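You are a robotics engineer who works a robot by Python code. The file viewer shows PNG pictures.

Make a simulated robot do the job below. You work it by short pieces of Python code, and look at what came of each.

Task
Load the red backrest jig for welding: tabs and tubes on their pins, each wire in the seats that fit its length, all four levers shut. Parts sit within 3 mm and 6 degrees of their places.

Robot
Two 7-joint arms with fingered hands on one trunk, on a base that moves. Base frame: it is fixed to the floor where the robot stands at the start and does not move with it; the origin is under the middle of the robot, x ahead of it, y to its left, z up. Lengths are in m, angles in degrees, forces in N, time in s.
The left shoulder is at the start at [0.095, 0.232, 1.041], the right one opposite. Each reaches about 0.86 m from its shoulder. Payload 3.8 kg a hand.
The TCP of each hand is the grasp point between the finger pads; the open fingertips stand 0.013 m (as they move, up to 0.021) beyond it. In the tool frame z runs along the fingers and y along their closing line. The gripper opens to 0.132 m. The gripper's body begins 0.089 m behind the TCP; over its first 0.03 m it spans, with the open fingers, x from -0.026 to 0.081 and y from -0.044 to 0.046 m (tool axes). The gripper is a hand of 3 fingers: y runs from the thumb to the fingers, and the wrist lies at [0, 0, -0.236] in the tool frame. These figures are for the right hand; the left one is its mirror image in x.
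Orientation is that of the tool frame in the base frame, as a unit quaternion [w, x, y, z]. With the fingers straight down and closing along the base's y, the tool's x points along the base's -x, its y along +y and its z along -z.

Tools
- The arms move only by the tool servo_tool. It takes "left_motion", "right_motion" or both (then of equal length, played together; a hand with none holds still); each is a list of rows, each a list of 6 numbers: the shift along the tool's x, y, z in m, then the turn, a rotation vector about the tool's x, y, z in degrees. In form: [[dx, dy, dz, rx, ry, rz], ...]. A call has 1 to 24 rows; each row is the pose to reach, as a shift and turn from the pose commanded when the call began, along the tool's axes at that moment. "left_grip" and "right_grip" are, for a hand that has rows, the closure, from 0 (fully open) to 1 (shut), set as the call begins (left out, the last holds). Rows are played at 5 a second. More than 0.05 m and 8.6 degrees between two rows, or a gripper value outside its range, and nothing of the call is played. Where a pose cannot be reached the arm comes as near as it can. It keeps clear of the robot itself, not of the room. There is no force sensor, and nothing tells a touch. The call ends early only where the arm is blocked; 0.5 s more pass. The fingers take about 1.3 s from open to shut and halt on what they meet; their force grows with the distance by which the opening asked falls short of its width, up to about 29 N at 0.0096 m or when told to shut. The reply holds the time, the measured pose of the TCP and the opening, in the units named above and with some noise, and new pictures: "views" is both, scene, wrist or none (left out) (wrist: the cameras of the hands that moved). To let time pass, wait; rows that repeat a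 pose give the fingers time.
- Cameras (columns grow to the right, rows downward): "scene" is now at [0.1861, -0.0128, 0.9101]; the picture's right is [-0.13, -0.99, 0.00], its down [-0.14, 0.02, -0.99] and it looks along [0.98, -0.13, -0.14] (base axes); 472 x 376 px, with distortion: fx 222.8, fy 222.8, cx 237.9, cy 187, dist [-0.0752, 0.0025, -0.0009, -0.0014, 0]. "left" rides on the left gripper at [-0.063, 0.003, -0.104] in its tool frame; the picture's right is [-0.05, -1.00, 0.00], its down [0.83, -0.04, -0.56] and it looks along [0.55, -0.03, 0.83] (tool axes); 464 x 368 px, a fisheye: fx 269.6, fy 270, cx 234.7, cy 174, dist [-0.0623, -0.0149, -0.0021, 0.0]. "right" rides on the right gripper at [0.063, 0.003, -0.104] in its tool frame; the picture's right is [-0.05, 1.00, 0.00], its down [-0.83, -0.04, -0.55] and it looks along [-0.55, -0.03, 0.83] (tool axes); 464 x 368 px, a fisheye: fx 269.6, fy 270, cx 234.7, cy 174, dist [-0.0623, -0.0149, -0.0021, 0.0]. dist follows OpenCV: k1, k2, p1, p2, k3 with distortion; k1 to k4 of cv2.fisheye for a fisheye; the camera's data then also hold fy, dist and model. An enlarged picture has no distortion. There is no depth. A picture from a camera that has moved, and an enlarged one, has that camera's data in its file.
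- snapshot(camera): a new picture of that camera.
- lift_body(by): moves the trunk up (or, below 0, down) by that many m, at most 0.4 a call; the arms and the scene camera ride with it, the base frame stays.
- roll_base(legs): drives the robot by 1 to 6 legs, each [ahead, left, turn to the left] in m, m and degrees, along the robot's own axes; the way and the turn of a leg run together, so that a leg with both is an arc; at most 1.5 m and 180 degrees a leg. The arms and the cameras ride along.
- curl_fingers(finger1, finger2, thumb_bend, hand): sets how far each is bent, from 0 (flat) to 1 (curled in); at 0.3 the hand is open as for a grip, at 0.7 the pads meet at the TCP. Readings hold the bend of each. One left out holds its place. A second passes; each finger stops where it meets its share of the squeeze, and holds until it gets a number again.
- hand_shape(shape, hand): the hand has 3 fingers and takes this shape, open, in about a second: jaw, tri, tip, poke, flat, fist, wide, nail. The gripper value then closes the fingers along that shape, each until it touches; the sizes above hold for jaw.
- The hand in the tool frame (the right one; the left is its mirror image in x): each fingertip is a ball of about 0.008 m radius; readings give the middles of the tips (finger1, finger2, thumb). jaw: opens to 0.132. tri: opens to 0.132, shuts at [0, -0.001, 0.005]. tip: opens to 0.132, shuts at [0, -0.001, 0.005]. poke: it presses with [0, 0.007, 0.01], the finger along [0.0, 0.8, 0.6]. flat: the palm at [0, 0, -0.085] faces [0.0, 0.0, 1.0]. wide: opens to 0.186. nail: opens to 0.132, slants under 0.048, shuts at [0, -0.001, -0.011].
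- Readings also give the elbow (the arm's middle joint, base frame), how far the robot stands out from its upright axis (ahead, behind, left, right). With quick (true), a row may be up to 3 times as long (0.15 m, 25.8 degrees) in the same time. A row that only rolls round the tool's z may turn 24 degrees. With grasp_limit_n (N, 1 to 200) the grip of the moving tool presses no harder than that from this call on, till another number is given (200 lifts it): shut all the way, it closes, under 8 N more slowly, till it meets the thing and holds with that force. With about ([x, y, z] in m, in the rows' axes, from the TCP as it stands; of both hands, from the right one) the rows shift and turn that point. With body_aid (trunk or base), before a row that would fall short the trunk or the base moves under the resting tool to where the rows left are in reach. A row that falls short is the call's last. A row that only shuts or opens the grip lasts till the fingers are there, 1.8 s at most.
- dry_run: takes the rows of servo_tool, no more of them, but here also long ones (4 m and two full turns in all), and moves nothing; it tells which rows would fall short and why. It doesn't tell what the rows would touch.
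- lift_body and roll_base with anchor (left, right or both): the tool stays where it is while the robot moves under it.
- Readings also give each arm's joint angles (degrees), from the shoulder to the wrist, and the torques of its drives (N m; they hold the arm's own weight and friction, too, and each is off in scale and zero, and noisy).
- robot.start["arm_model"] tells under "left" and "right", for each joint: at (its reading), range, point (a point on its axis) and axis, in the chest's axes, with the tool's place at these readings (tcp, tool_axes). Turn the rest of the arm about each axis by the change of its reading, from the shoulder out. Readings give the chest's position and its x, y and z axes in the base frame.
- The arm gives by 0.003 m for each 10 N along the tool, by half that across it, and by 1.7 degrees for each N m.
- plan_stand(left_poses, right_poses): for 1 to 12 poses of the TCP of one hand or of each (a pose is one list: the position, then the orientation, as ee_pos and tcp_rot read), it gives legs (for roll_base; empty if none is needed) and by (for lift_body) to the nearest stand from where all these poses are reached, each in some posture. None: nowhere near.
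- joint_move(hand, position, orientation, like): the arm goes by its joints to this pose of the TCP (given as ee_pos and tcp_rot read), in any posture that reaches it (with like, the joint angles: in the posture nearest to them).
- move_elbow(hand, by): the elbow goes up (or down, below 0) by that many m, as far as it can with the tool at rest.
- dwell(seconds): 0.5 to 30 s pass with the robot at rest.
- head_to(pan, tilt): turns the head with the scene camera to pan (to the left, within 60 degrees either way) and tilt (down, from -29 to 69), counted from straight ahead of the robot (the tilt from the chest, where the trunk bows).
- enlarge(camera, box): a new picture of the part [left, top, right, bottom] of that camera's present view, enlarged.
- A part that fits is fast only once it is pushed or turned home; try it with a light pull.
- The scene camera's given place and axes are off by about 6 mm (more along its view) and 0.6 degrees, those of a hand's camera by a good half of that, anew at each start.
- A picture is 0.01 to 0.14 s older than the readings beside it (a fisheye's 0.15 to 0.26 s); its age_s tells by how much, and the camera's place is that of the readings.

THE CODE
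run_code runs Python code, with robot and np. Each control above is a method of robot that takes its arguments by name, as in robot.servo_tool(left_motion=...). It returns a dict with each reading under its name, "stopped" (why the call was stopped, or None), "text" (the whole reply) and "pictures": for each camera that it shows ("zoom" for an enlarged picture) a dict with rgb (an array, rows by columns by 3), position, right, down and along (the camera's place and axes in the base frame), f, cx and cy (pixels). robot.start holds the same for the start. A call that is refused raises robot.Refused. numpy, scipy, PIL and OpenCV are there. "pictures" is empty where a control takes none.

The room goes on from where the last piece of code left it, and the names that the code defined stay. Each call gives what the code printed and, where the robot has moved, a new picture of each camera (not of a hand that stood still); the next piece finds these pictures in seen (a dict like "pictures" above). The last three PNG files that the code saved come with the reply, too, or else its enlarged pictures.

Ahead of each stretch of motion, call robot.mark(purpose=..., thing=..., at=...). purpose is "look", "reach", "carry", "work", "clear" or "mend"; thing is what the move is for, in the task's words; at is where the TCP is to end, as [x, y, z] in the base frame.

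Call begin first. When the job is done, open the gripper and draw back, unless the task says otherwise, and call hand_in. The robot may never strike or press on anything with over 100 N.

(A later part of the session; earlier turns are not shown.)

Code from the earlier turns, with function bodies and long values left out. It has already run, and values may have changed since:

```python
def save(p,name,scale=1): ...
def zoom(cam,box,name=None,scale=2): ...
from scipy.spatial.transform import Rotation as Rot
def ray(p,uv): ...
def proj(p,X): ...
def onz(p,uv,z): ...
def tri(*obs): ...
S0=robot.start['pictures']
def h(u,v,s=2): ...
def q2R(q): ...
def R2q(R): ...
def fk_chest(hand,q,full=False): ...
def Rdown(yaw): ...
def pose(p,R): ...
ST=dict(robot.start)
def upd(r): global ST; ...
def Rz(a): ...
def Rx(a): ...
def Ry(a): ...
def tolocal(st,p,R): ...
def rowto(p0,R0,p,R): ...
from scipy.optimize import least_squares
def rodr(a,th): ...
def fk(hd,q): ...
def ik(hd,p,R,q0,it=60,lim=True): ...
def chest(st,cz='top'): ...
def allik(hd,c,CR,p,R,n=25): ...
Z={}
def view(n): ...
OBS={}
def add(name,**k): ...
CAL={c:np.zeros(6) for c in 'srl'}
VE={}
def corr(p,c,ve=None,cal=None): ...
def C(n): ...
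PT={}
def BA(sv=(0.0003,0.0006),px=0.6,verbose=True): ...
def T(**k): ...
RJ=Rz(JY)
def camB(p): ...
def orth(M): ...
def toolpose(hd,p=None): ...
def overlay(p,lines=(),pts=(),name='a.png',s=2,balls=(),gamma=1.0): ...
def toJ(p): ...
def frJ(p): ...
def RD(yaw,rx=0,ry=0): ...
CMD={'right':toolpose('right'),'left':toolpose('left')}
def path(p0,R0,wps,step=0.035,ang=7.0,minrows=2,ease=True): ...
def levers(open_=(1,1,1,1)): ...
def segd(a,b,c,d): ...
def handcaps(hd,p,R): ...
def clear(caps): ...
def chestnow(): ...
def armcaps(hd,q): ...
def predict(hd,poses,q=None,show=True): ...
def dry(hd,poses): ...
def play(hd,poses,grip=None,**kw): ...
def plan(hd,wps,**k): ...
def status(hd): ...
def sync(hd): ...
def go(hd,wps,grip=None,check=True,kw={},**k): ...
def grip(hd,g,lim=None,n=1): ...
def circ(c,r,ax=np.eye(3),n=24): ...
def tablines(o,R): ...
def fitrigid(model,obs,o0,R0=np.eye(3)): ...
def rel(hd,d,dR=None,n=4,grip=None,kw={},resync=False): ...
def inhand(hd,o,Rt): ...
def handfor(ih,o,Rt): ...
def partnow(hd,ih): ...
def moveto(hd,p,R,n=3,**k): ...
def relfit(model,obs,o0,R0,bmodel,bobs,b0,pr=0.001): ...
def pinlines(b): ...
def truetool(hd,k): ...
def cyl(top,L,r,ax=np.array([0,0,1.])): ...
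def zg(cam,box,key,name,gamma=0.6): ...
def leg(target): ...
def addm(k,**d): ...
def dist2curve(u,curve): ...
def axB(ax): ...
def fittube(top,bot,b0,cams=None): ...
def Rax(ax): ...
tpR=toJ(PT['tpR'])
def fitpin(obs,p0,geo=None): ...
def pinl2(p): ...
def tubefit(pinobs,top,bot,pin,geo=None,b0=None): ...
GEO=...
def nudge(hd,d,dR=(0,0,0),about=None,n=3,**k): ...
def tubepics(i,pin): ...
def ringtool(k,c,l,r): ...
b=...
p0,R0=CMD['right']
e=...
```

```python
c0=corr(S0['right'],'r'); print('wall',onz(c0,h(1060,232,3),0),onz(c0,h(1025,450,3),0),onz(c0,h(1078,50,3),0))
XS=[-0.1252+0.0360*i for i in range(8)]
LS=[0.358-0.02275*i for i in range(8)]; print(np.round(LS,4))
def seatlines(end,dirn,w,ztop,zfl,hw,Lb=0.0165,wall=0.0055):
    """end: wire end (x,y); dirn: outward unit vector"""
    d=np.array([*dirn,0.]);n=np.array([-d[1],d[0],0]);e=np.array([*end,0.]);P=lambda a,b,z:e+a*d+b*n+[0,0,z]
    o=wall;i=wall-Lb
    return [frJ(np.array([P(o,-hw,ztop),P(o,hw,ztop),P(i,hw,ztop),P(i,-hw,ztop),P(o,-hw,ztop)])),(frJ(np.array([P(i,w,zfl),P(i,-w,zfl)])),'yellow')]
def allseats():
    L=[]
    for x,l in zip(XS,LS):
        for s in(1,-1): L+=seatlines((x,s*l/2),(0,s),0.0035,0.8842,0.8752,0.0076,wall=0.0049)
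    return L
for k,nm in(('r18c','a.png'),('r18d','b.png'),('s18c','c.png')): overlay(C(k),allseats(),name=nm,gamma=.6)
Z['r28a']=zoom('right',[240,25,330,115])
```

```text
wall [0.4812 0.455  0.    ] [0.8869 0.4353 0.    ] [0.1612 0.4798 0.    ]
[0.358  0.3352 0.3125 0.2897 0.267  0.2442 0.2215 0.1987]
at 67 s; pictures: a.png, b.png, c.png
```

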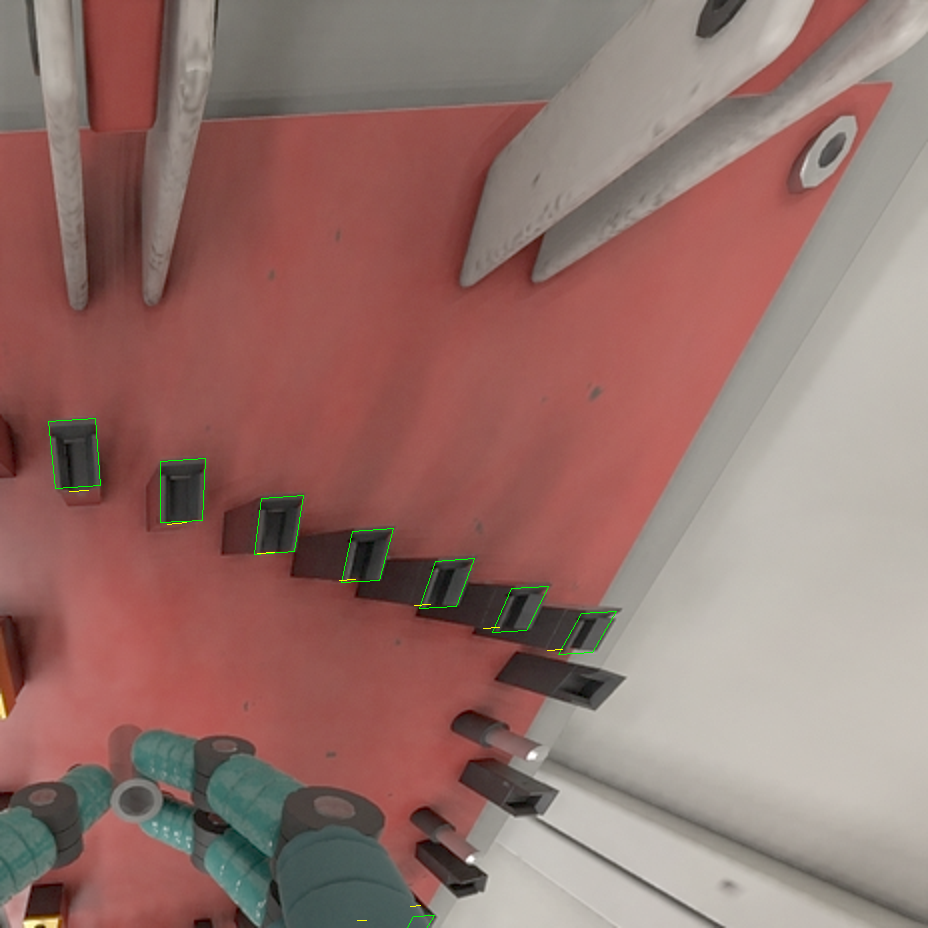

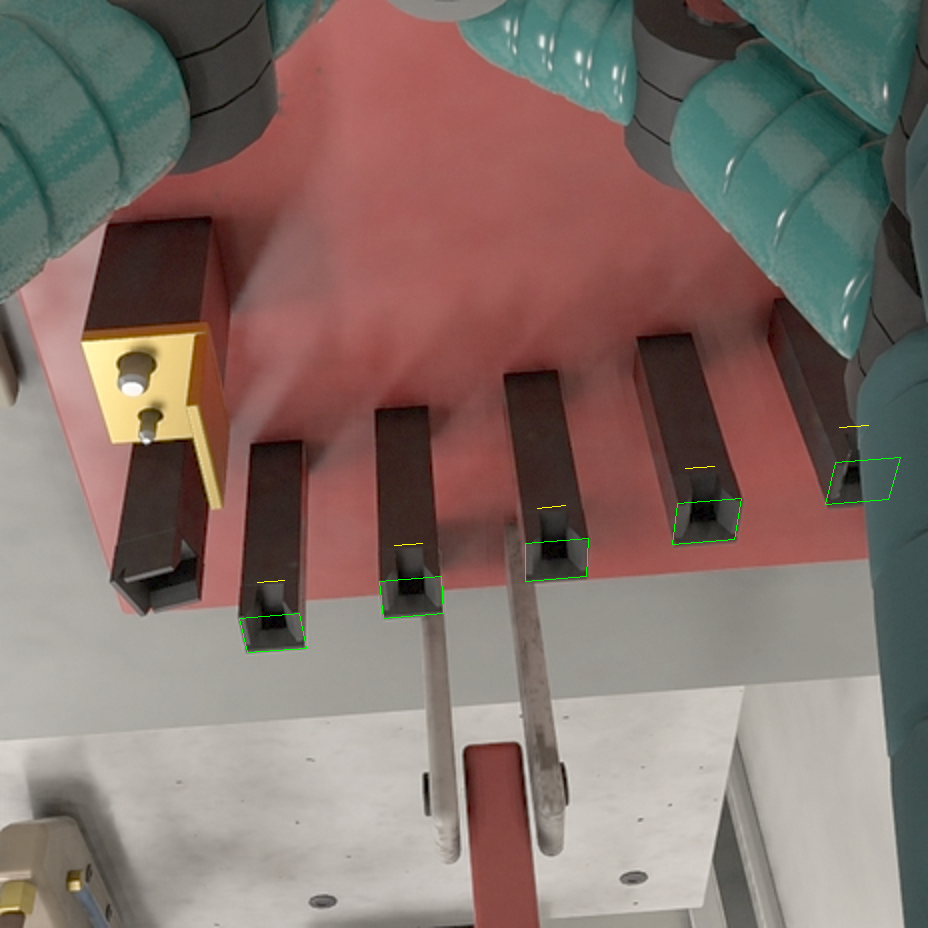

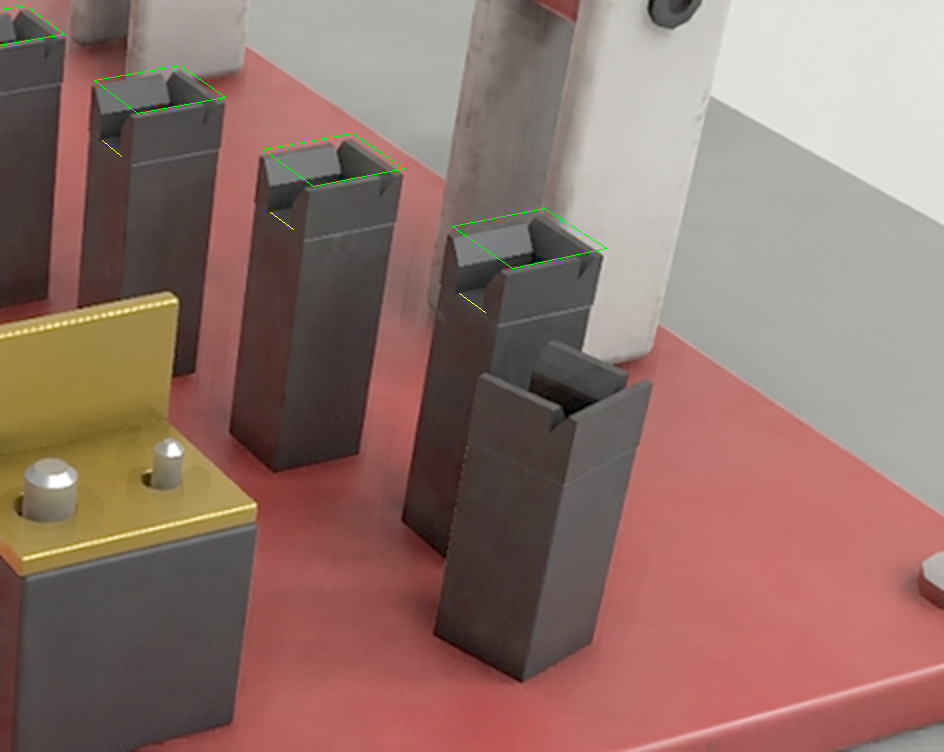

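```python
SC={}
for nm,k in dict(NLa=dict(r2b=(590,581),s18b=(308,537),s19b=(335,252)),NLb=dict(r2b=(536,571),s18b=(428,532),s19b=(389,259)),NLc=dict(r2b=(566,627),s18b=(367,464),s19b=(368,215)),NLd=dict(r2b=(518,614),s18b=(476,459),s19b=(413,222)),
  NMa=dict(r2a=(916,547),s18d=(380,267),s19b=(878,258)),NMb=dict(r2a=(858,547),s18d=(586,222),s19b=(936,257)),NMc=dict(r2a=(916,595),s18d=(329,163),s19b=(866,222)),NMd=dict(r2a=(858,595),s18d=(524,120),s19b=(923,222)),
  NRa=dict(r2a=(361,565),s18c=(577,423)),NRb=dict(r2a=(306,577),s18c=(652,383)),NRc=dict(r2a=(383,609),s18c=(481,375)),NRd=dict(r2a=(330,622),s18c=(553,341))).items():
    X,e=T(**k); SC[nm]=toJ(X); print(nm,(toJ(X)*1e3).round(1),e)
Z['r20']=Z.get('r20') ; overlay(Z['r28a'],name='a.png',gamma=.6)
for nm,k,uv in [('FLa','s20a',(118,275)),('FLb','s20a',(270,286)),('FLc','s20a',(81,324)),('FLd','s20a',(233,337)),('FMa','s20a',(691,249)),('FMb','s20a',(843,248)),('FMc','s20a',(712,300)),('FMd','s20a',(863,296)),('FRa','s25a',(603,295)),('FRb','s25a',(740,277)),('FRc','s25a',(684,347)),('FRd','s25a',(818,323))]:
    print(nm,(toJ(onz(C(k),h(*uv),0.8785))*1e3).round(1))
for nm,k,uv in [('FL1','r21b',(522,45)),('FL2','r21b',(671,80)),('FL3','r21b',(715,93))]: print(nm,(toJ(onz(C(k),h(*uv),0.8785))*1e3).round(1))
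```

```text
NLa [-157.   174.5  876.3] [0.0004, 0.0004, 0.0003]
NLb [-159.3  158.2  874.3] [0.0006, 0.0009, 0.0004]
NLc [-141.8  168.5  877.6] [0.0007, 0.0003, 0.0009]
NLd [-146.   153.   877.2] [0.0005, 0.0004, 0.0007]
NMa [-166.7    8.6  876.4] [0.0001, 0.0002, 0.0001]
NMb [-166.9   -8.8  876.4] [0.0003, 0.0001, 0.0003]
NMc [-151.7    8.7  877.4] [0.0003, 0.0002, 0.0002]
NMd [-152.    -8.8  877.5] [0.0004, 0.0005, 0.0008]
NRa [-161.6 -158.2  875.7] [0.0012, 0.0012]
NRb [-157.5 -174.7  876.2] [0.0005, 0.0005]
NRc [-147.2 -153.   877. ] [0.0005, 0.0005]
NRd [-142.3 -169.5  876.5] [0.0001, 0.0001]
FLa [160.7  73.  878.5]
FLb [156.1  56.4 878.5]
FLc [145.2  77.5 878.5]
FLd [140.3  61.3 878.5]
FMa [165.7   8.8 878.5]
FMb [165.1  -8.2 878.5]
FMc [149.    8.7 878.5]
FMd [149.4  -7.9 878.5]
FRa [156.  -55.7 878.5]
FRb [161.1 -72.4 878.5]
FRc [138.8 -60.4 878.5]
FRd [145.6 -77.  878.5]
FL1 [144.2  62.  878.5]
FL2 [156.4  58.3 878.5]
FL3 [160.1  57.  878.5]
at 67 s; pictures: a.png
```

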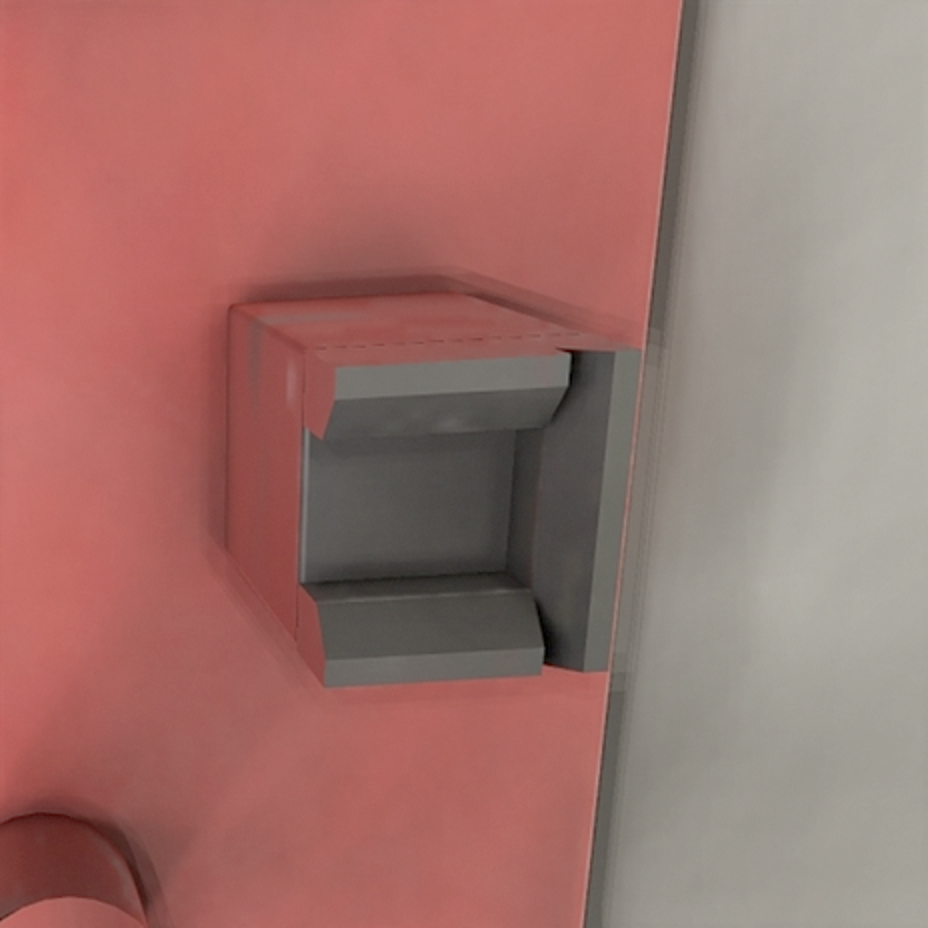

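```python
here=toJ(CMD['right'][0]); R0=CMD['right'][1]
ps=[(frJ(here+[0,0,dz]),R0) for dz in (0.012,0.032)]
ps+=path(*ps[-1],[(frJ([0.07,-0.036,0.975]),RD(-83)),(frJ([-0.17,-0.025,1.02]),RD(-50))],step=0.042)
ok=dry('right',ps); predict('right',ps)
robot.mark(purpose='clear',thing='tubes on their pins',at=list(ps[-1][0]))
if ok: play('right',ps)
# wire plan: test in my model
B=(0.338,-0.30,-20)
cB,CRB=chest(B)
def test(hd,pJ,R,q0,c=cB,CR=CRB):
    q,e=ik(hd,CR.T@(frJ(pJ)-c),CR.T@R,q0);P,Rt,pts,_=fk(hd,q);w=c+pts@CR.T
    print(np.round(pJ,3),'err %.4f'%e,q.round(0),'elbow',toJ(w[3]).round(2),'clear %.3f'%clear([(w[1],w[3],0.06),(w[3],w[5],0.055)]),'hand %.3f'%clear(handcaps(hd,frJ(pJ),R))); return q
q=np.array([90,50,-80,70,90,-80,0.])
for pJ,R in [([-0.038,0.662,0.90],RD(0,rx=-10)),([-0.038,0.662,0.86],RD(0,rx=-10)),([-0.038,0.5,1.10],RD(-20,rx=-5)),([-0.038,0.27,1.12],RD(-45)),([0,0.05,1.1],RD(-80)),([0.128,0,0.885],RD(-90)),([0.128,0,0.93],RD(-90)),([-0.125,0.02,0.885],RD(-90)),([0,-0.115,0.877],RD(17.7)),([0,0.115,0.877],RD(-17.7)),([0,0.27,1.12],RD(0)),([-0.038,0.364,0.86],RD(0,rx=-20))]:
    q=test('left',pJ,R,q)
```

```text
11 rows: every row is in reach
pred err 0.0002 armclear 0.066 handclear 0.133 q [ 96.  82. -71. 138. 105. -85.  61.] elbowJ [-0.142 -0.322  1.273]
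["right joints allow a turn about the tool's z of: [110.0, -230.0]"]
right J mm [-171.4  -22.2 1021.9] err mm [-1.4  2.8  1.9] deg [-0.14  0.07 -0.12] open 0.0231 q [96.4, 80.6, -71.8, 138.1, 105.3, -85.1, 61.7] elbowJ [-0.138 -0.316  1.276] armclear 0.139 t 69.3
[-0.038  0.662  0.9  ] err 0.0001 [ 58. 108. -98.  62. 143. -66.  56.] elbow [-0.26  0.55  1.26] clear 0.199 hand 0.307
[-0.038  0.662  0.86 ] err 0.0000 [  55.  104. -100.   60.  148.  -62.   53.] elbow [-0.25  0.55  1.24] clear 0.194 hand 0.308
[-0.038  0.5    1.1  ] err 0.0000 [ 76. 124. -67.  97. 118. -91.  81.] elbow [-0.33  0.55  1.31] clear 0.209 hand 0.169
[-0.038  0.27   1.12 ] err 0.0000 [  83.   96.  -48.  116.  113. -104.  107.] elbow [-0.2   0.51  1.28] clear 0.185 hand 0.024
[0.   0.05 1.1 ] err 0.0000 [  94.   54.  -54.   97.   99. -109.   93.] elbow [-0.06  0.32  1.24] clear 0.099 hand 0.172
[0.128 0.    0.885] err 0.0000 [ 83.  33. -64.  58.  79. -89.  57.] elbow [-0.06  0.23  1.13] clear 0.012 hand 0.142
[0.128 0.    0.93 ] err 0.0000 [ 86.  35. -63.  59.  81. -93.  57.] elbow [-0.06  0.23  1.16] clear 0.032 hand 0.166
[-0.125  0.02   0.885] err 0.0000 [ 73.  45. -65. 122.  76. -95. 106.] elbow [-0.07  0.31  1.1 ] clear -0.020 hand 0.145
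[ 0.    -0.115  0.877] err 0.0001 [  65.    3.  -26.   71.   32. -115.  171.] elbow [-0.14  0.13  1.01] clear 0.057 hand 0.064
[0.    0.115 0.877] err 0.0002 [  49.   43.  -30.  107.   61. -112.  141.] elbow [-0.13  0.37  1.01] clear -0.057 hand 0.064
[0.   0.27 1.12] err 0.0000 [  69.   84.  -28.  107.  104. -115.  151.] elbow [-0.16  0.49  1.22] clear 0.154 hand 0.025
[-0.038  0.364  0.86 ] err 0.0000 [ 11. 105. -33. 109. 119. -48. 109.] elbow [-0.26  0.56  1.24] clear 0.092 hand 0.039
at 69 s; pictures: scene, right
```

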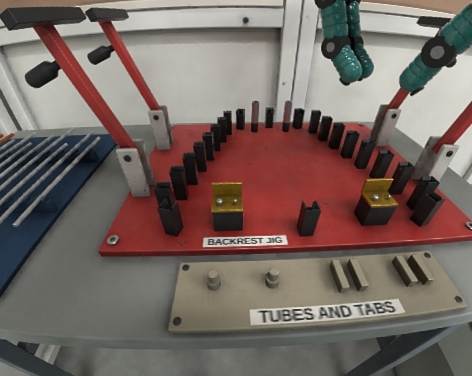

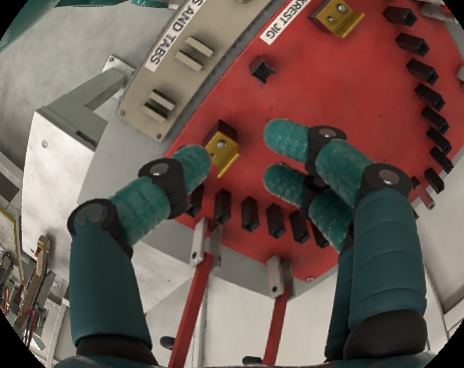

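```python
cA,CRA=chestnow()
pj=np.array([-0.14,0.56,1.05]); Rj=RD(180)
qj=test('left',pj,Rj,[105,55,-85,80,110,-85,-100],cA,CRA)
q0=np.array(ST['left_joint angles'])
for t in np.linspace(0,1,9):
    P,R,pts,_=fk('left',q0+(qj-q0)*t); print(toJ(cA+CRA@P).round(2),(CRA@R)[:,2].round(2),'wrist',toJ(cA+CRA@pts[5]).round(2),'elbow',toJ(cA+CRA@pts[3]).round(2))
q=qj.copy()
for t in np.linspace(0,1,11):
    st=np.array([0.286,-0.289,19.9])*(1-t)+np.array(B)*t; c,CR=chest(st); q,e=ik('left',CR.T@(frJ(pj)-c),CR.T@Rj,q)
print(q.round(0),e)
def sim(hd,q,wps,c,CR,p0R0):
    ps=path(*p0R0,[(frJ(p),R) for p,R in wps]); o=[]
    for p,R in ps:
        q,e=ik(hd,CR.T@(p-c),CR.T@R,q); w=c+fk(hd,q)[2]@CR.T; o.append((e,clear([(w[1],w[3],0.06),(w[3],w[5],0.055)])))
    o=np.array(o); print(len(ps),'rows err %.4f minclear %.3f'%(o[:,0].max(),o[:,1].min()),q.round(0),toJ(w[3]).round(2)); return q,ps[-1]
cur=(frJ(pj),Rj)
for wps in [[([-0.038,0.662,0.86],RD(180,rx=-10))],[([-0.038,0.62,1.05],RD(180,rx=-5)),([-0.02,0.3,1.11],RD(180)),([0,0.1,1.09],RD(180)),([0,-0.115,0.877],RD(197.7))],[([0,0.1,1.09],RD(180)),([-0.02,0.3,1.11],RD(180)),([-0.038,0.6,1.0],RD(180,rx=-10)),([-0.038,0.632,0.86],RD(180,rx=-14))],[([-0.038,0.6,1.05],RD(180,rx=-5)),([-0.02,0.3,1.11],RD(180)),([0,0.13,1.09],RD(170)),([0,0.115,0.877],RD(162.3))],[([0,0.13,1.09],RD(180)),([-0.02,0.3,1.11],RD(180)),([-0.038,0.38,1.05],RD(180,rx=-15)),([-0.038,0.364,0.86],RD(180,rx=-18))],[([-0.038,0.38,1.08],RD(180,rx=-10)),([-0.02,0.25,1.11],RD(140)),([0,0.03,1.07],RD(100)),([-0.125,0.02,0.885],RD(90))],[([0.128,0,0.885],RD(90))]]:
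    q,cur=sim('left',q,wps,cB,CRB,cur)
```

```text
[-0.14  0.56  1.05] err 0.0000 [105.  65. -90.  71. 108. -89. -86.] elbow [-0.44  0.55  1.28] clear 0.297 hand 0.209
[-0.15  0.5   1.21] [ 0.  0. -1.] wrist [-0.15  0.5   1.45] elbow [-0.29  0.27  1.32]
[-0.13  0.57  1.33] [ 0.41  0.22 -0.89] wrist [-0.22  0.52  1.54] elbow [-0.3   0.31  1.33]
[-0.13  0.61  1.45] [ 0.66  0.43 -0.62] wrist [-0.28  0.49  1.6 ] elbow [-0.31  0.35  1.34]
[-0.12  0.58  1.55] [ 0.78  0.51 -0.35] wrist [-0.3   0.45  1.63] elbow [-0.32  0.39  1.34]
[-0.08  0.52  1.57] [ 0.85  0.47 -0.24] wrist [-0.28  0.4   1.63] elbow [-0.34  0.42  1.34]
[-0.03  0.48  1.51] [ 0.85  0.39 -0.36] wrist [-0.22  0.38  1.59] elbow [-0.35  0.45  1.33]
[-0.    0.49  1.36] [ 0.71  0.32 -0.63] wrist [-0.17  0.4   1.51] elbow [-0.37  0.49  1.32]
[-0.04  0.52  1.2 ] [ 0.39  0.22 -0.89] wrist [-0.13  0.46  1.41] elbow [-0.4   0.52  1.3 ]
[-0.14  0.56  1.05] [ 0.  0. -1.] wrist [-0.14  0.56  1.29] elbow [-0.44  0.55  1.28]
[100. 142. -94. 112. 105. -91. -84.] 1.9784514945774995e-05
8 rows err 0.0002 minclear 0.191 [  91.  100. -147.   58.  161.  -59. -134.] [-0.23  0.53  1.25]
31 rows err 0.0002 minclear 0.098 [ 109.   24. -108.   72.  114.  -62.    7.] [-0.08  0.14  1.24]
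29 rows err 0.0002 minclear 0.115 [  94.  102. -147.   63.  160.  -59. -132.] [-0.23  0.54  1.26]
27 rows err 0.0001 minclear 0.062 [ 104.   63. -111.  108.   97.  -58.  -29.] [-0.08  0.36  1.27]
21 rows err 0.0001 minclear 0.080 [ 108.  106. -135.  110.  118.  -42.  -73.] [-0.25  0.54  1.28]
26 rows err 0.0001 minclear 0.100 [ 112.   46. -110.  122.   92.  -56.  -70.] [-0.07  0.26  1.29]
9 rows err 0.0000 minclear 0.086 [ 100.   35. -103.   58.  112.  -69. -125.] [-0.06  0.21  1.22]
at 69 s; pictures: none, as the robot has not moved
```

```python
pj=np.array([-0.085,0.53,1.07]); Rj=RD(180)
qj=test('left',pj,Rj,[100,55,-70,60,100,-95,-100],cA,CRA)
q=qj.copy()
for t in np.linspace(0,1,11):
    st=np.array([0.286,-0.289,19.9])*(1-t)+np.array(B)*t; c,CR=chest(st); q,e=ik('left',CR.T@(frJ(pj)-c),CR.T@Rj,q)
print(q.round(0),e)
robot.mark(purpose='reach',thing='wires in the rack',at=list(frJ(pj)))
try:
    r=upd(robot.joint_move(hand='left',position=[float(x) for x in frJ(pj)],orientation=R2q(Rj),like=[float(x) for x in qj])); print(r['text']); sync('left'); status('left')
except robot.Refused as e: print('refused',e)
```

```text
[-0.085  0.53   1.07 ] err 0.0001 [101.  52. -74.  56.  98. -98. -87.] elbow [-0.38  0.52  1.26] clear 0.280 hand 0.178
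[ 82. 132. -79. 107. 112. -86. -80.] 2.4054577609601093e-05
clock: 76.0
left_ee_pos: [0.7554, 0.1704, 1.07]
left_tcp_rot: [0.0, 1.0, -0.028, 0.002]
left_opening: 0.1318
left_shape: jaw
left_bend: [0.3, 0.3, 0.3]
left_fingertips: [[-0.0113, 0.0734, 0.0051], [0.0118, 0.0739, 0.0056], [-0.0001, -0.0748, 0.0038]]
left_joint angles: [102.7, 52.5, -77.7, 56.1, 100.4, -96.8, -87.1]
left_joint torques: [18.52, 4.36, 5.12, -1.08, -0.09, 0.04, 0.16]
left_elbow: [0.4594, 0.1734, 1.2659]
right_ee_pos: [0.6398, -0.3769, 1.0217]
right_tcp_rot: [0.001, 0.448, 0.894, -0.001]
right_opening: 0.0231
right_shape: jaw
right_bend: [0.63, 0.63, 0.63]
right_fingertips: [[0.0121, 0.0208, 0.0062], [-0.0116, 0.0203, 0.0044], [-0.0003, -0.0205, 0.0035]]
right_joint angles: [96.6, 80.7, -71.7, 138.3, 105.4, -85.1, 61.8]
right_joint torques: [10.44, 2.95, 6.06, -0.92, 0.13, -0.05, 0.02]
right_elbow: [0.6571, -0.6747, 1.2751]
trunk travel left (down, up): [-0.475, 0.007]
robot x, y, heading: [0.2858, -0.289, 19.9]
stands out: [0.644, 0.28, 0.439, 0.559]
chest position: [0.2769, -0.2895, 1.1785]
chest axes: [[0.9286, 0.3369, -0.1554], [-0.341, 0.9401, 0.0], [0.1461, 0.053, 0.9878]]
head pan, tilt: [-24.9, 38.0]
left J mm [ -85.4  528.6 1069.9] err mm [0. 0. 0.] deg [0. 0. 0.] open 0.1318 q [102.7, 52.5, -77.7, 56.1, 100.4, -96.8, -87.1] elbowJ [-0.382  0.518  1.266] armclear 0.280 t 76.0
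at 76 s; pictures: scene, left
```

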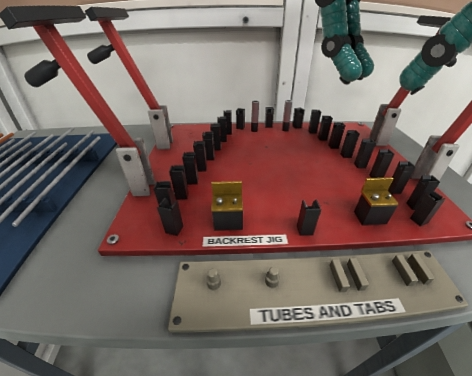

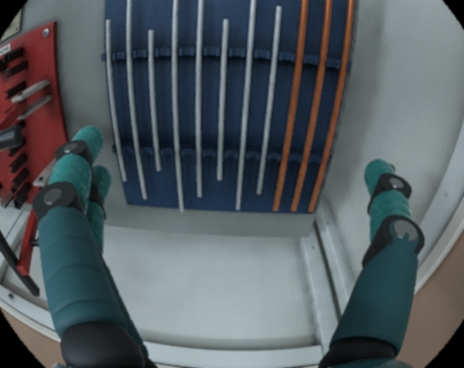

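```python
Z['l29']=seen['left']; Z['s29']=seen['scene']
Z['l29a']=zoom('left',[105,110,335,230],'a.png'); Z['l29b']=zoom('left',[95,0,365,60],'b.png')
cA,CRA=chestnow(); pr,Rr=toolpose('right'); qr=ST['right_joint angles']
lg=leg(B); print(lg)
st0=np.array(ST['robot x, y, heading'])
for t in np.linspace(0,1,6):
    a=np.radians(lg[2])*t/2; d=Rz(st0[2]+lg[2]*t/2)@np.array([lg[0],lg[1],0])*t*np.sinc(a/np.pi); st=np.r_[st0[:2]+d[:2],st0[2]+lg[2]*t]
    c,CR=chest(st); P,R,pts,_=fk('right',qr); w=c+pts@CR.T
    print(st.round(2),toJ(c+CR@P).round(3),'hand %.3f'%clear(handcaps('right',c+CR@P,CR@R)),'arm %.3f'%clear([(w[1],w[3],0.06),(w[3],w[5],0.055)]))
```

```text
[0.05327966305038311, -0.011178964158758017, -39.9]
[ 0.29 -0.29 19.9 ] [-0.174 -0.026  1.02 ] hand 0.191 arm 0.139
[ 0.3  -0.29 11.92] [-0.177 -0.074  1.02 ] hand 0.145 arm 0.149
[ 0.31 -0.29  3.94] [-0.186 -0.12   1.02 ] hand 0.103 arm 0.154
[ 0.32 -0.29 -4.04] [-0.202 -0.165  1.02 ] hand 0.070 arm 0.158
[  0.33  -0.29 -12.02] [-0.223 -0.207  1.02 ] hand 0.056 arm 0.160
[  0.34  -0.3  -20.  ] [-0.251 -0.246  1.02 ] hand 0.067 arm 0.165
at 76 s; pictures: a.png, b.png
```

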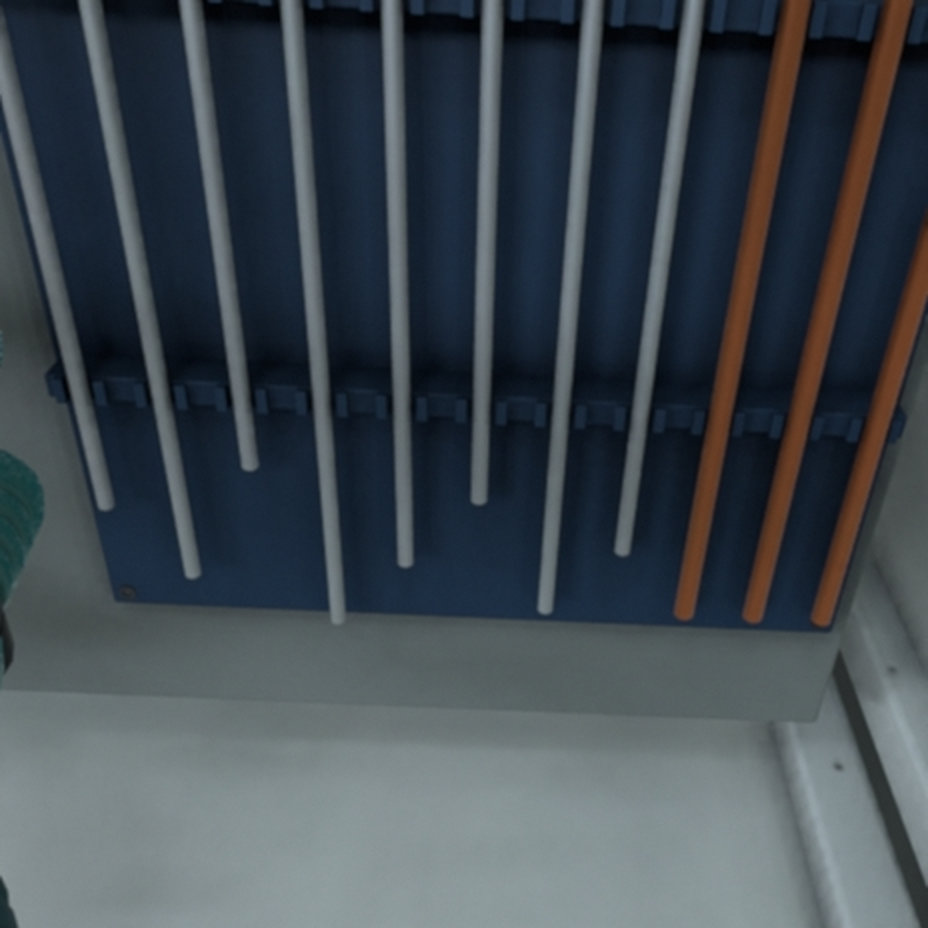

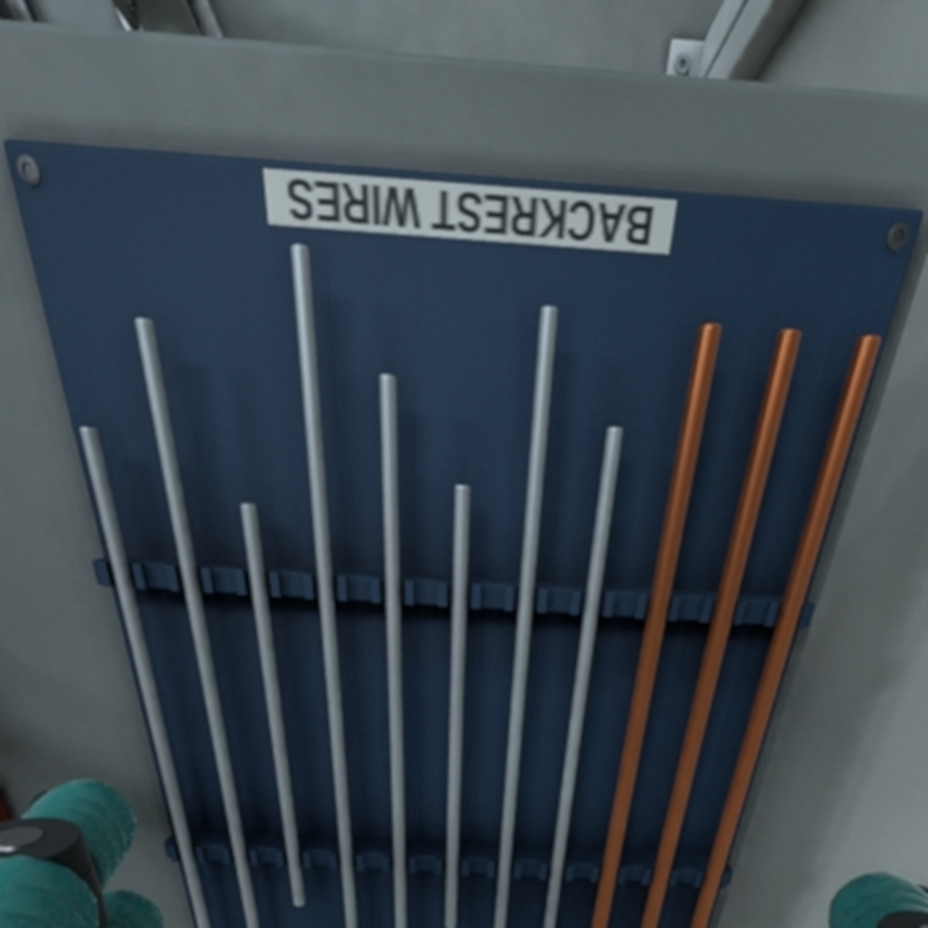

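```python
for i,uv in enumerate([(105,506),(192,573),(250,466),(338,620),(405,563),(479,500),(545,609),(623,551),(684,614),(753,617),(821,620)]): add('wf%d'%i,l29a=uv)
for i,uv in enumerate([(88,428),(144,319),(248,504),(300,245),(388,375),(462,486),(548,307),(614,428),(710,325),(790,330),(869,337)]): add('wn%d'%i,l29b=uv)
addm('l29b',bFR=(28,170),bFL=(898,236)); add('bBR',l29a=(127,593),zD=(56,724),zI=(561,286))
robot.mark(purpose='reach',thing='wires in the rack',at=list(frJ(pj)))
r=upd(robot.roll_base(legs=[lg],anchor='left')); print(r['text'][-900:])
r=upd(robot.head_to(pan=17,tilt=36))
sync('left'); status('left'); sync('right'); status('right'); print(toJ(r['pictures']['scene']['position']))
```

```text
0748, 0.0038]]
left_joint angles: [88.5, 132.3, -82.3, 108.0, 110.4, -88.6, -78.2]
left_joint torques: [1.11, 1.42, 5.67, -2.52, -0.05, 0.09, 0.12]
left_elbow: [0.4554, 0.2196, 1.3052]
right_ee_pos: [0.5536, -0.5902, 1.0209]
right_tcp_rot: [0.0, 0.723, 0.69, 0.0]
right_opening: 0.0231
right_shape: jaw
right_bend: [0.63, 0.63, 0.63]
right_fingertips: [[0.0121, 0.0208, 0.0062], [-0.0116, 0.0203, 0.0044], [-0.0003, -0.0205, 0.0035]]
right_joint angles: [96.6, 80.8, -71.6, 138.3, 105.4, -85.1, 61.8]
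right_joint torques: [10.29, 2.07, 5.61, -1.4, -0.01, 0.07, -0.01]
right_elbow: [0.376, -0.8315, 1.2736]
trunk travel left (down, up): [-0.475, 0.007]
robot x, y, heading: [0.3399, -0.2939, -19.5]
stands out: [0.362, 0.28, 0.664, 0.56]
chest position: [0.3295, -0.2933, 1.178]
chest axes: [[0.9313, -0.3296, -0.1552], [0.3337, 0.9427, 0.0002], [0.1462, -0.052, 0.9879]]
head pan, tilt: [-24.9, 38.0]
left J mm [ -89.8  532.2 1070.1] err mm [0. 0. 0.] deg [0. 0. 0.] open 0.1318 q [88.5, 132.3, -82.3, 108.0, 110.3, -88.6, -78.2] elbowJ [-0.389  0.564  1.305] armclear 0.209 t 83.5
right J mm [-245.9 -242.1 1021.5] err mm [0. 0. 0.] deg [0. 0. 0.] open 0.0231 q [96.6, 80.8, -71.7, 138.3, 105.4, -85.1, 61.8] elbowJ [-0.41  -0.49   1.274] armclear 0.163 t 83.5
[-0.2791  0.0129  1.0461]
at 84 s; pictures: scene, right, left
```

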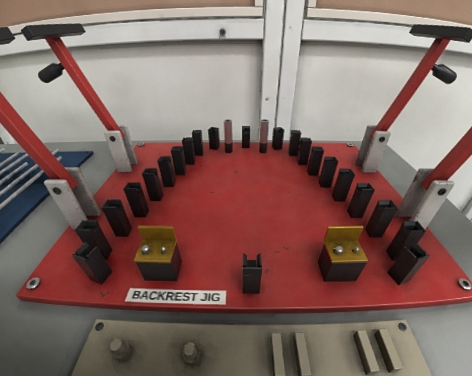

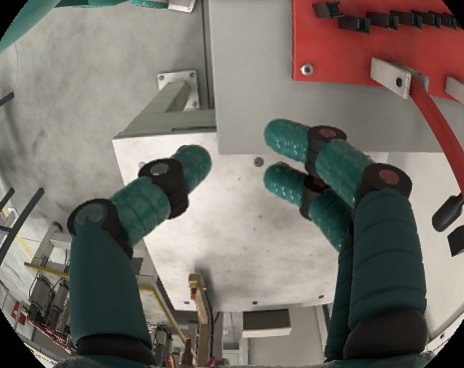

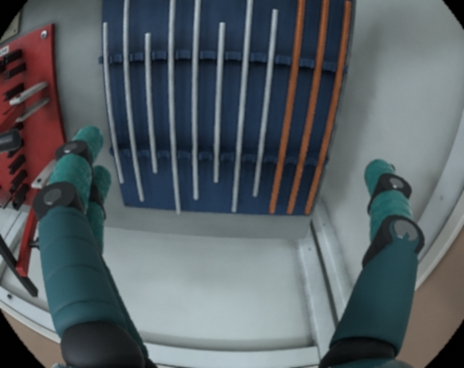

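```python
Z['s30']=seen['scene']; Z['r30']=seen['right']; Z['l30']=seen['left']
zg('scene',[15,170,195,335],'s30a','a.png',.7); zg('scene',[305,170,472,335],'s30b','b.png',.7); zg('scene',[165,105,335,215],'s30c','c.png',.7)
```

```text
at 84 s; pictures: a.png, b.png, c.png
```

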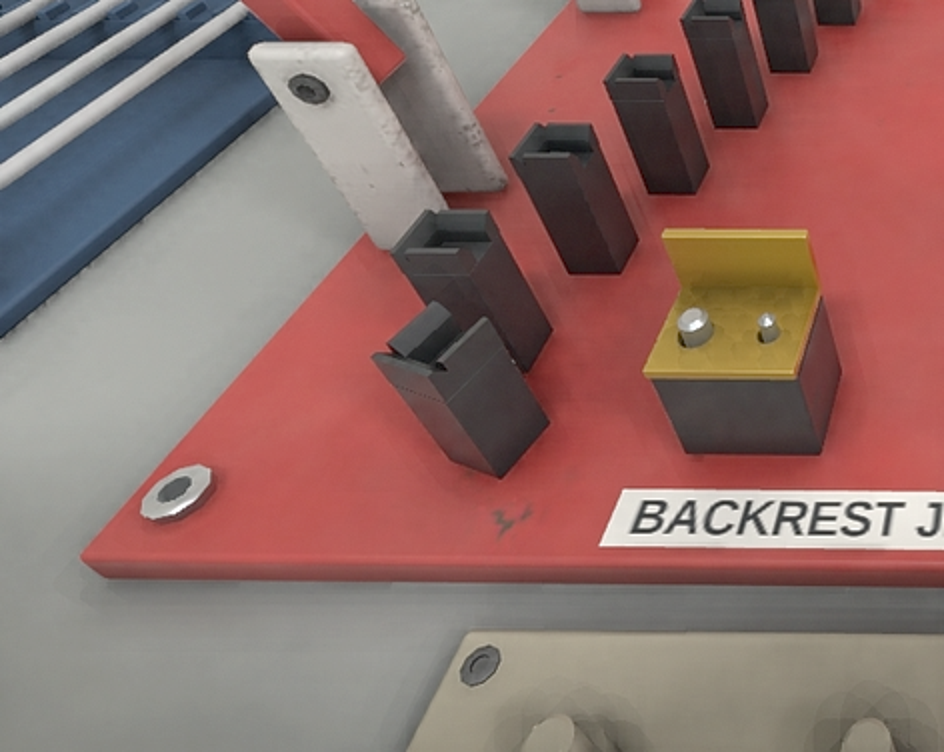

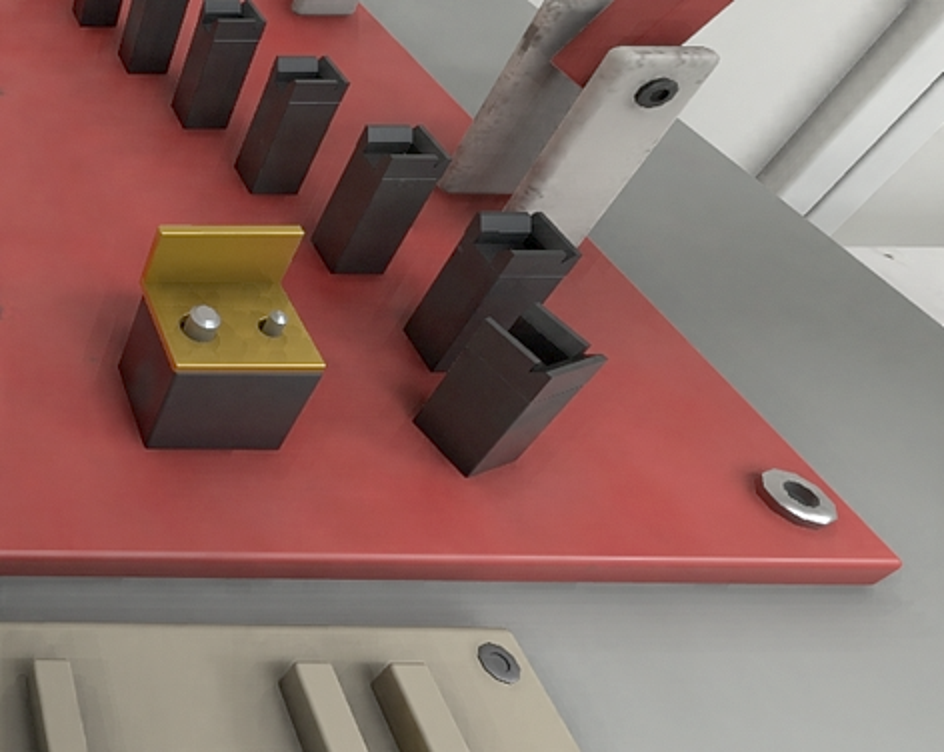

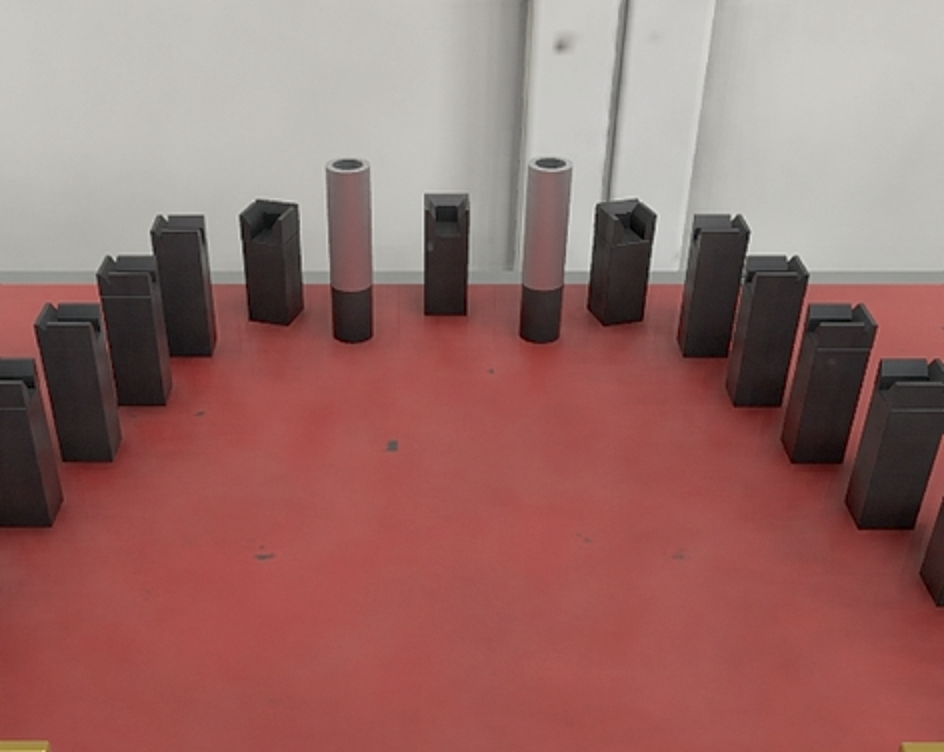

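```python
addm('s30a',rsFL=(174,489),trBL=(480,665),bolt1=(310,90),pLb=(692,317),pLs=(767,316))
addm('s30b',rsFR=(800,493),trBR=(499,662),bolt3=(657,93),pRb=(205,313),pRs=(280,314))
addm('s30c',spot=(392,446)); add('spot2',s30c=(491,371),s19a=(665,441),s18a=(678,443),r27b=(183,38),s2c=(518,343),s28a=(503,550)); add('spot',s28a=(383,655),r28=(112,47,1))
add('fmA',s30c=(424,194),r28a=(640,349),s28a=(379,279),s20a=(691,249)); add('fmB',s30c=(468,194),r28a=(607,670),s28a=(449,280),s20a=(843,248))
add('tpL',s20a=(476,295))
from scipy.sparse import lil_matrix
LEVEL=[['rsFL','rsFR','rsBL','rsBR'],['trFL','trFR','trBL','trBR','bFR','bFL','bBR'],['bolt1','bolt2','bolt3','bolt4'],['pLb','pLs','pRb','pRs'],['tpL','tpR'],['fmA','fmB'],['wn%d'%i for i in range(8)]+['wf%d'%i for i in range(8)],['wn%d'%i for i in (8,9,10)]+['wf%d'%i for i in (8,9,10)]]
def BA(sv=(0.0009,0.001),px=0.6,verbose=True):
    names=[n for n in OBS if len({view(k) for k in OBS[n]})>1]
    views=sorted({view(k) for n in names for k in OBS[n]}); nv=len(views); ix={n:i for i,n in enumerate(names)}
    X0=[PT[n] if n in PT else tri(*[(C(k),uv) for k,uv in OBS[n].items()])[0] for n in names]
    rows=[(ix[n],k,uv) for n in names for k,uv in OBS[n].items()]
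    pi=np.array([r[0] for r in rows]); vi=np.array([views.index(view(r[1])) for r in rows]); ci=np.array(['srl'.index(view(r[1])[0]) for r in rows])
    B0=np.array([camB(Z[r[1]]) for r in rows]); P0=np.array([Z[r[1]]['position'] for r in rows]); F=np.array([Z[r[1]]['f'] for r in rows])
    D0=np.array([camB(Z[k]).T@ray(Z[k],uv)[1] for _,k,uv in rows]); N0=D0[:,:2]/D0[:,2:]; F=np.minimum(F,1100)
    lv=[[ix[n] for n in g if n in ix] for g in LEVEL]
    def unpack(x): return x[:18].reshape(3,6),x[18:18+6*nv].reshape(nv,6),x[18+6*nv:].reshape(-1,3)
    def res(x):
        cal,ve,X=unpack(x); Rc=Rot.from_rotvec(cal[:,3:]).as_matrix(); Rv=Rot.from_rotvec(ve[:,3:]).as_matrix()
        pos=P0+np.einsum('nij,nj->ni',B0,cal[ci,:3])+ve[vi,:3]; Bm=Rv[vi]@B0@Rc[ci]; c=np.einsum('nji,nj->ni',Bm,X[pi]-pos)
        e=(c[:,:2]/c[:,2:]-N0)*F[:,None]
        return np.concatenate([e.ravel()/px,(cal/np.array([[.004,.004,.006,.007,.007,.007],[.002,.002,.004,.004,.004,.004],[.002,.002,.004,.004,.004,.004]])).ravel(),(ve/np.array([sv[0]]*3+[sv[1]]*3)).ravel()]+[(X[g,2]-X[g,2].mean())/0.0003 for g in lv])
    x0=np.r_[np.concatenate([CAL[c] for c in 'srl']),np.concatenate([VE.get(v,np.zeros(6)) for v in views]),np.ravel(X0)]
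    s=least_squares(res,x0,x_scale=1e-3,loss='soft_l1',f_scale=2.0); cal,ve,X=unpack(s.x)
    for i,c in enumerate('srl'): CAL[c]=cal[i].copy()
    for i,v in enumerate(views): VE[v]=ve[i].copy()
    for n,x in zip(names,X): PT[n]=x.copy()
    e=res(s.x)[:2*len(rows)].reshape(-1,2)*px
    if verbose:
        print('cost',round(s.cost,1),'rms',np.sqrt((e**2).mean()).round(2),[(names[rows[i][0]],rows[i][1],e[i].round(1)) for i in np.argsort(-(e**2).sum(1))[:5]])
        for i,c in enumerate('srl'): print(c,(cal[i,:3]*1e3).round(1),np.degrees(cal[i,3:]).round(2))
        print(' | '.join('%s %s %s'%(v,(ve[i,:3]*1e3).round(1),np.degrees(ve[i,3:]).round(2)) for i,v in enumerate(views)))
BA()
for k in PT: print(k,(toJ(PT[k])*1e3).round(1),end='; ')
print([round(float(np.linalg.norm(PT['wn%d'%i]-PT['wf%d'%i])),4) for i in range(11)])
```

```text
cost 116.0 rms 0.34 [('tpR', 'r18c', array([1.6, 0.1])), ('tpL', 'r18c', array([1.5, 0.3])), ('trBL', 'r16', array([-0.5,  1.3])), ('trFR', 'l18b', array([ 1.1, -0.5])), ('rsBL', 'r2c', array([0.5, 1.1]))]
s [ 2.1 -2.3 -4.9] [-0.25 -0.19  0.25]
r [-0.5  0.6  1.5] [ 0.29  0.06 -0.17]
l [-1.2 -2.7 -0.3] [ 0.12 -0.1  -0.08]
l18 [ 0.1 -0.1 -0.6] [0.01 0.02 0.01] | l19 [-0.2  0.5 -0. ] [ 0.01 -0.01 -0.07] | l29 [-0.3  0.2  0.4] [0.   0.02 0.05] | r0 [ 0.8  0.2 -0.1] [0.   0.02 0.03] | r1 [-0.2 -0.  -0.2] [-0.04  0.09 -0.  ] | r11 [-0.3  0.2  0.1] [0. 0. 0.] | r16 [-0.  -0.3 -0.5] [-0.01 -0.   -0.01] | r18 [ 0.3  0.9 -1.6] [-0.   -0.03 -0.03] | r2 [-0.1 -0.6  0.4] [-0.   -0.04  0.01] | r27 [-0.2 -0.3  0.1] [-0.  0.  0.] | r28 [-0.  -0.6 -0.7] [-0.01  0.    0.02] | r3 [-0.1  0.5  2.1] [-0.01 -0.01 -0.01] | r4 [ 0.9 -0.1  0.8] [-0.01 -0.01 -0.  ] | r6 [-0.2 -0.4  0.2] [-0.  0. -0.] | r7 [ 0.5 -0.6  0.2] [-0.01 -0.    0.  ] | r8 [-0.4  1.2 -0.5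] [ 0.01  0.   -0.  ] | s0 [0.1 0.5 0.3] [ 0.   -0.01 -0.02] | s1 [0.1 0.3 0.1] [ 0.01 -0.03 -0.  ] | s11 [ 0.2 -0.1  0.2] [-0. -0. -0.] | s16 [ 0.2 -0.2  0.3] [-0.   -0.01 -0.  ] | s18 [ 0. -0. -0.] [ 0.    0.   -0.01] | s19 [-0.4 -0.2 -0.1] [0.02 0.04 0.03] | s2 [ 0.1 -0.3 -0. ] [-0.02 -0.01  0.02] | s20 [-0.2  0.2 -0.5] [-0.    0.01  0.01] | s28 [ 0.1  0.  -0.3] [-0.    0.02  0.01] | s3 [ 0.2 -0.4  0.2] [ 0.01 -0.01 -0.01] | s30 [-0.7 -0.2 -0.2] [-0.01  0.01  0.  ] | s4 [ 0.2 -0.1  0.3] [-0.01 -0.01 -0.01] | s5 [-0.1 -0.1  0. ] [-0.  0. -0.] | s9 [-0.2  0.1 -0.1] [ 0.    0.01 -0.  ]
rsFL [-168.6  235.2  837.9]; rsFR [-168.6 -235.9  837.5]; rsBL [173.  236.  837.7]; rsBR [ 171.6 -235.9  837.7]; trFL [-259.8  142.   831. ]; trBL [-203.6  142.1  830.6]; trFR [-259.9 -142.4  830.7]; trBR [-203.7 -142.6  830.6]; bolt1 [-88.  225.2 902.1]; bolt2 [ 56.1 225.3 902.2]; bolt3 [ -88.2 -225.9  902.1]; bolt4 [  56.2 -226.2  902.2]; t1 [-223.6  110.   885.1]; t2 [-223.8   50.1  885.3]; spot [ 58.8  19.  834. ]; pLb [-145.7  104.   876.6]; pLs [-145.5   85.8  876.5]; pRb [-145.6  -86.1  876.6]; pRs [-145.8 -104.1  876.6]; tpL [138.5  35.9 883.4]; tpR [138.3 -36.1 883.6]; wn0 [-160.1  364.   853.4]; wf0 [ 83.8 364.  853.7]; wn1 [-193.7  393.9  853.4]; wf1 [117.6 393.9 853.5]; wn2 [-137.7  423.7  853.4]; wf2 [ 61.7 423.9 853.5]; wn3 [-216.1  453.7  853.5]; wf3 [139.7 453.8 853.5]; wn4 [-182.5  483.4  853.4]; wf4 [106.7 483.5 853.6]; wn5 [-148.8  513.3  853.4]; wf5 [ 73.  513.3 853.5]; wn6 [-204.9  543.1  853.4]; wf6 [128.4 543.4 853.5]; wn7 [-171.1  572.9  853.5]; wf7 [ 95.4 573.3 853.5]; tBbig [-226.5  -96.7  844.6]; tBsm [-226.5 -114.7  844.7]; tAbig [-236.7  -41.7  846.9]; tAsm [-236.8  -56.9  837.5]; bRNL [-156.1  -77.2  866.8]; bRFL [-130.5  -77.4  866.2]; bRNR [-155.6 -112.4  866.4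]; wn8 [-203.   602.6  855. ]; wn9 [-202.9  632.4  855.1]; wn10 [-202.7  662.4  855. ]; bFR [-235.6  353.3  830.8]; bFL [-235.2  672.5  830.7]; wf8 [126.8 602.6 855. ]; wf9 [126.7 632.6 855. ]; wf10 [126.9 662.2 855.1]; bBR [149.6 353.1 830.8]; spot2 [110.3 -16.4 833.7]; fmA [173.    8.1 877. ]; fmB [173.1  -9.4 876.8]; [0.2439, 0.3113, 0.1994, 0.3559, 0.2891, 0.2218, 0.3333, 0.2665, 0.3297, 0.3296, 0.3296]
at 84 s; pictures: none, as the robot has not moved
```

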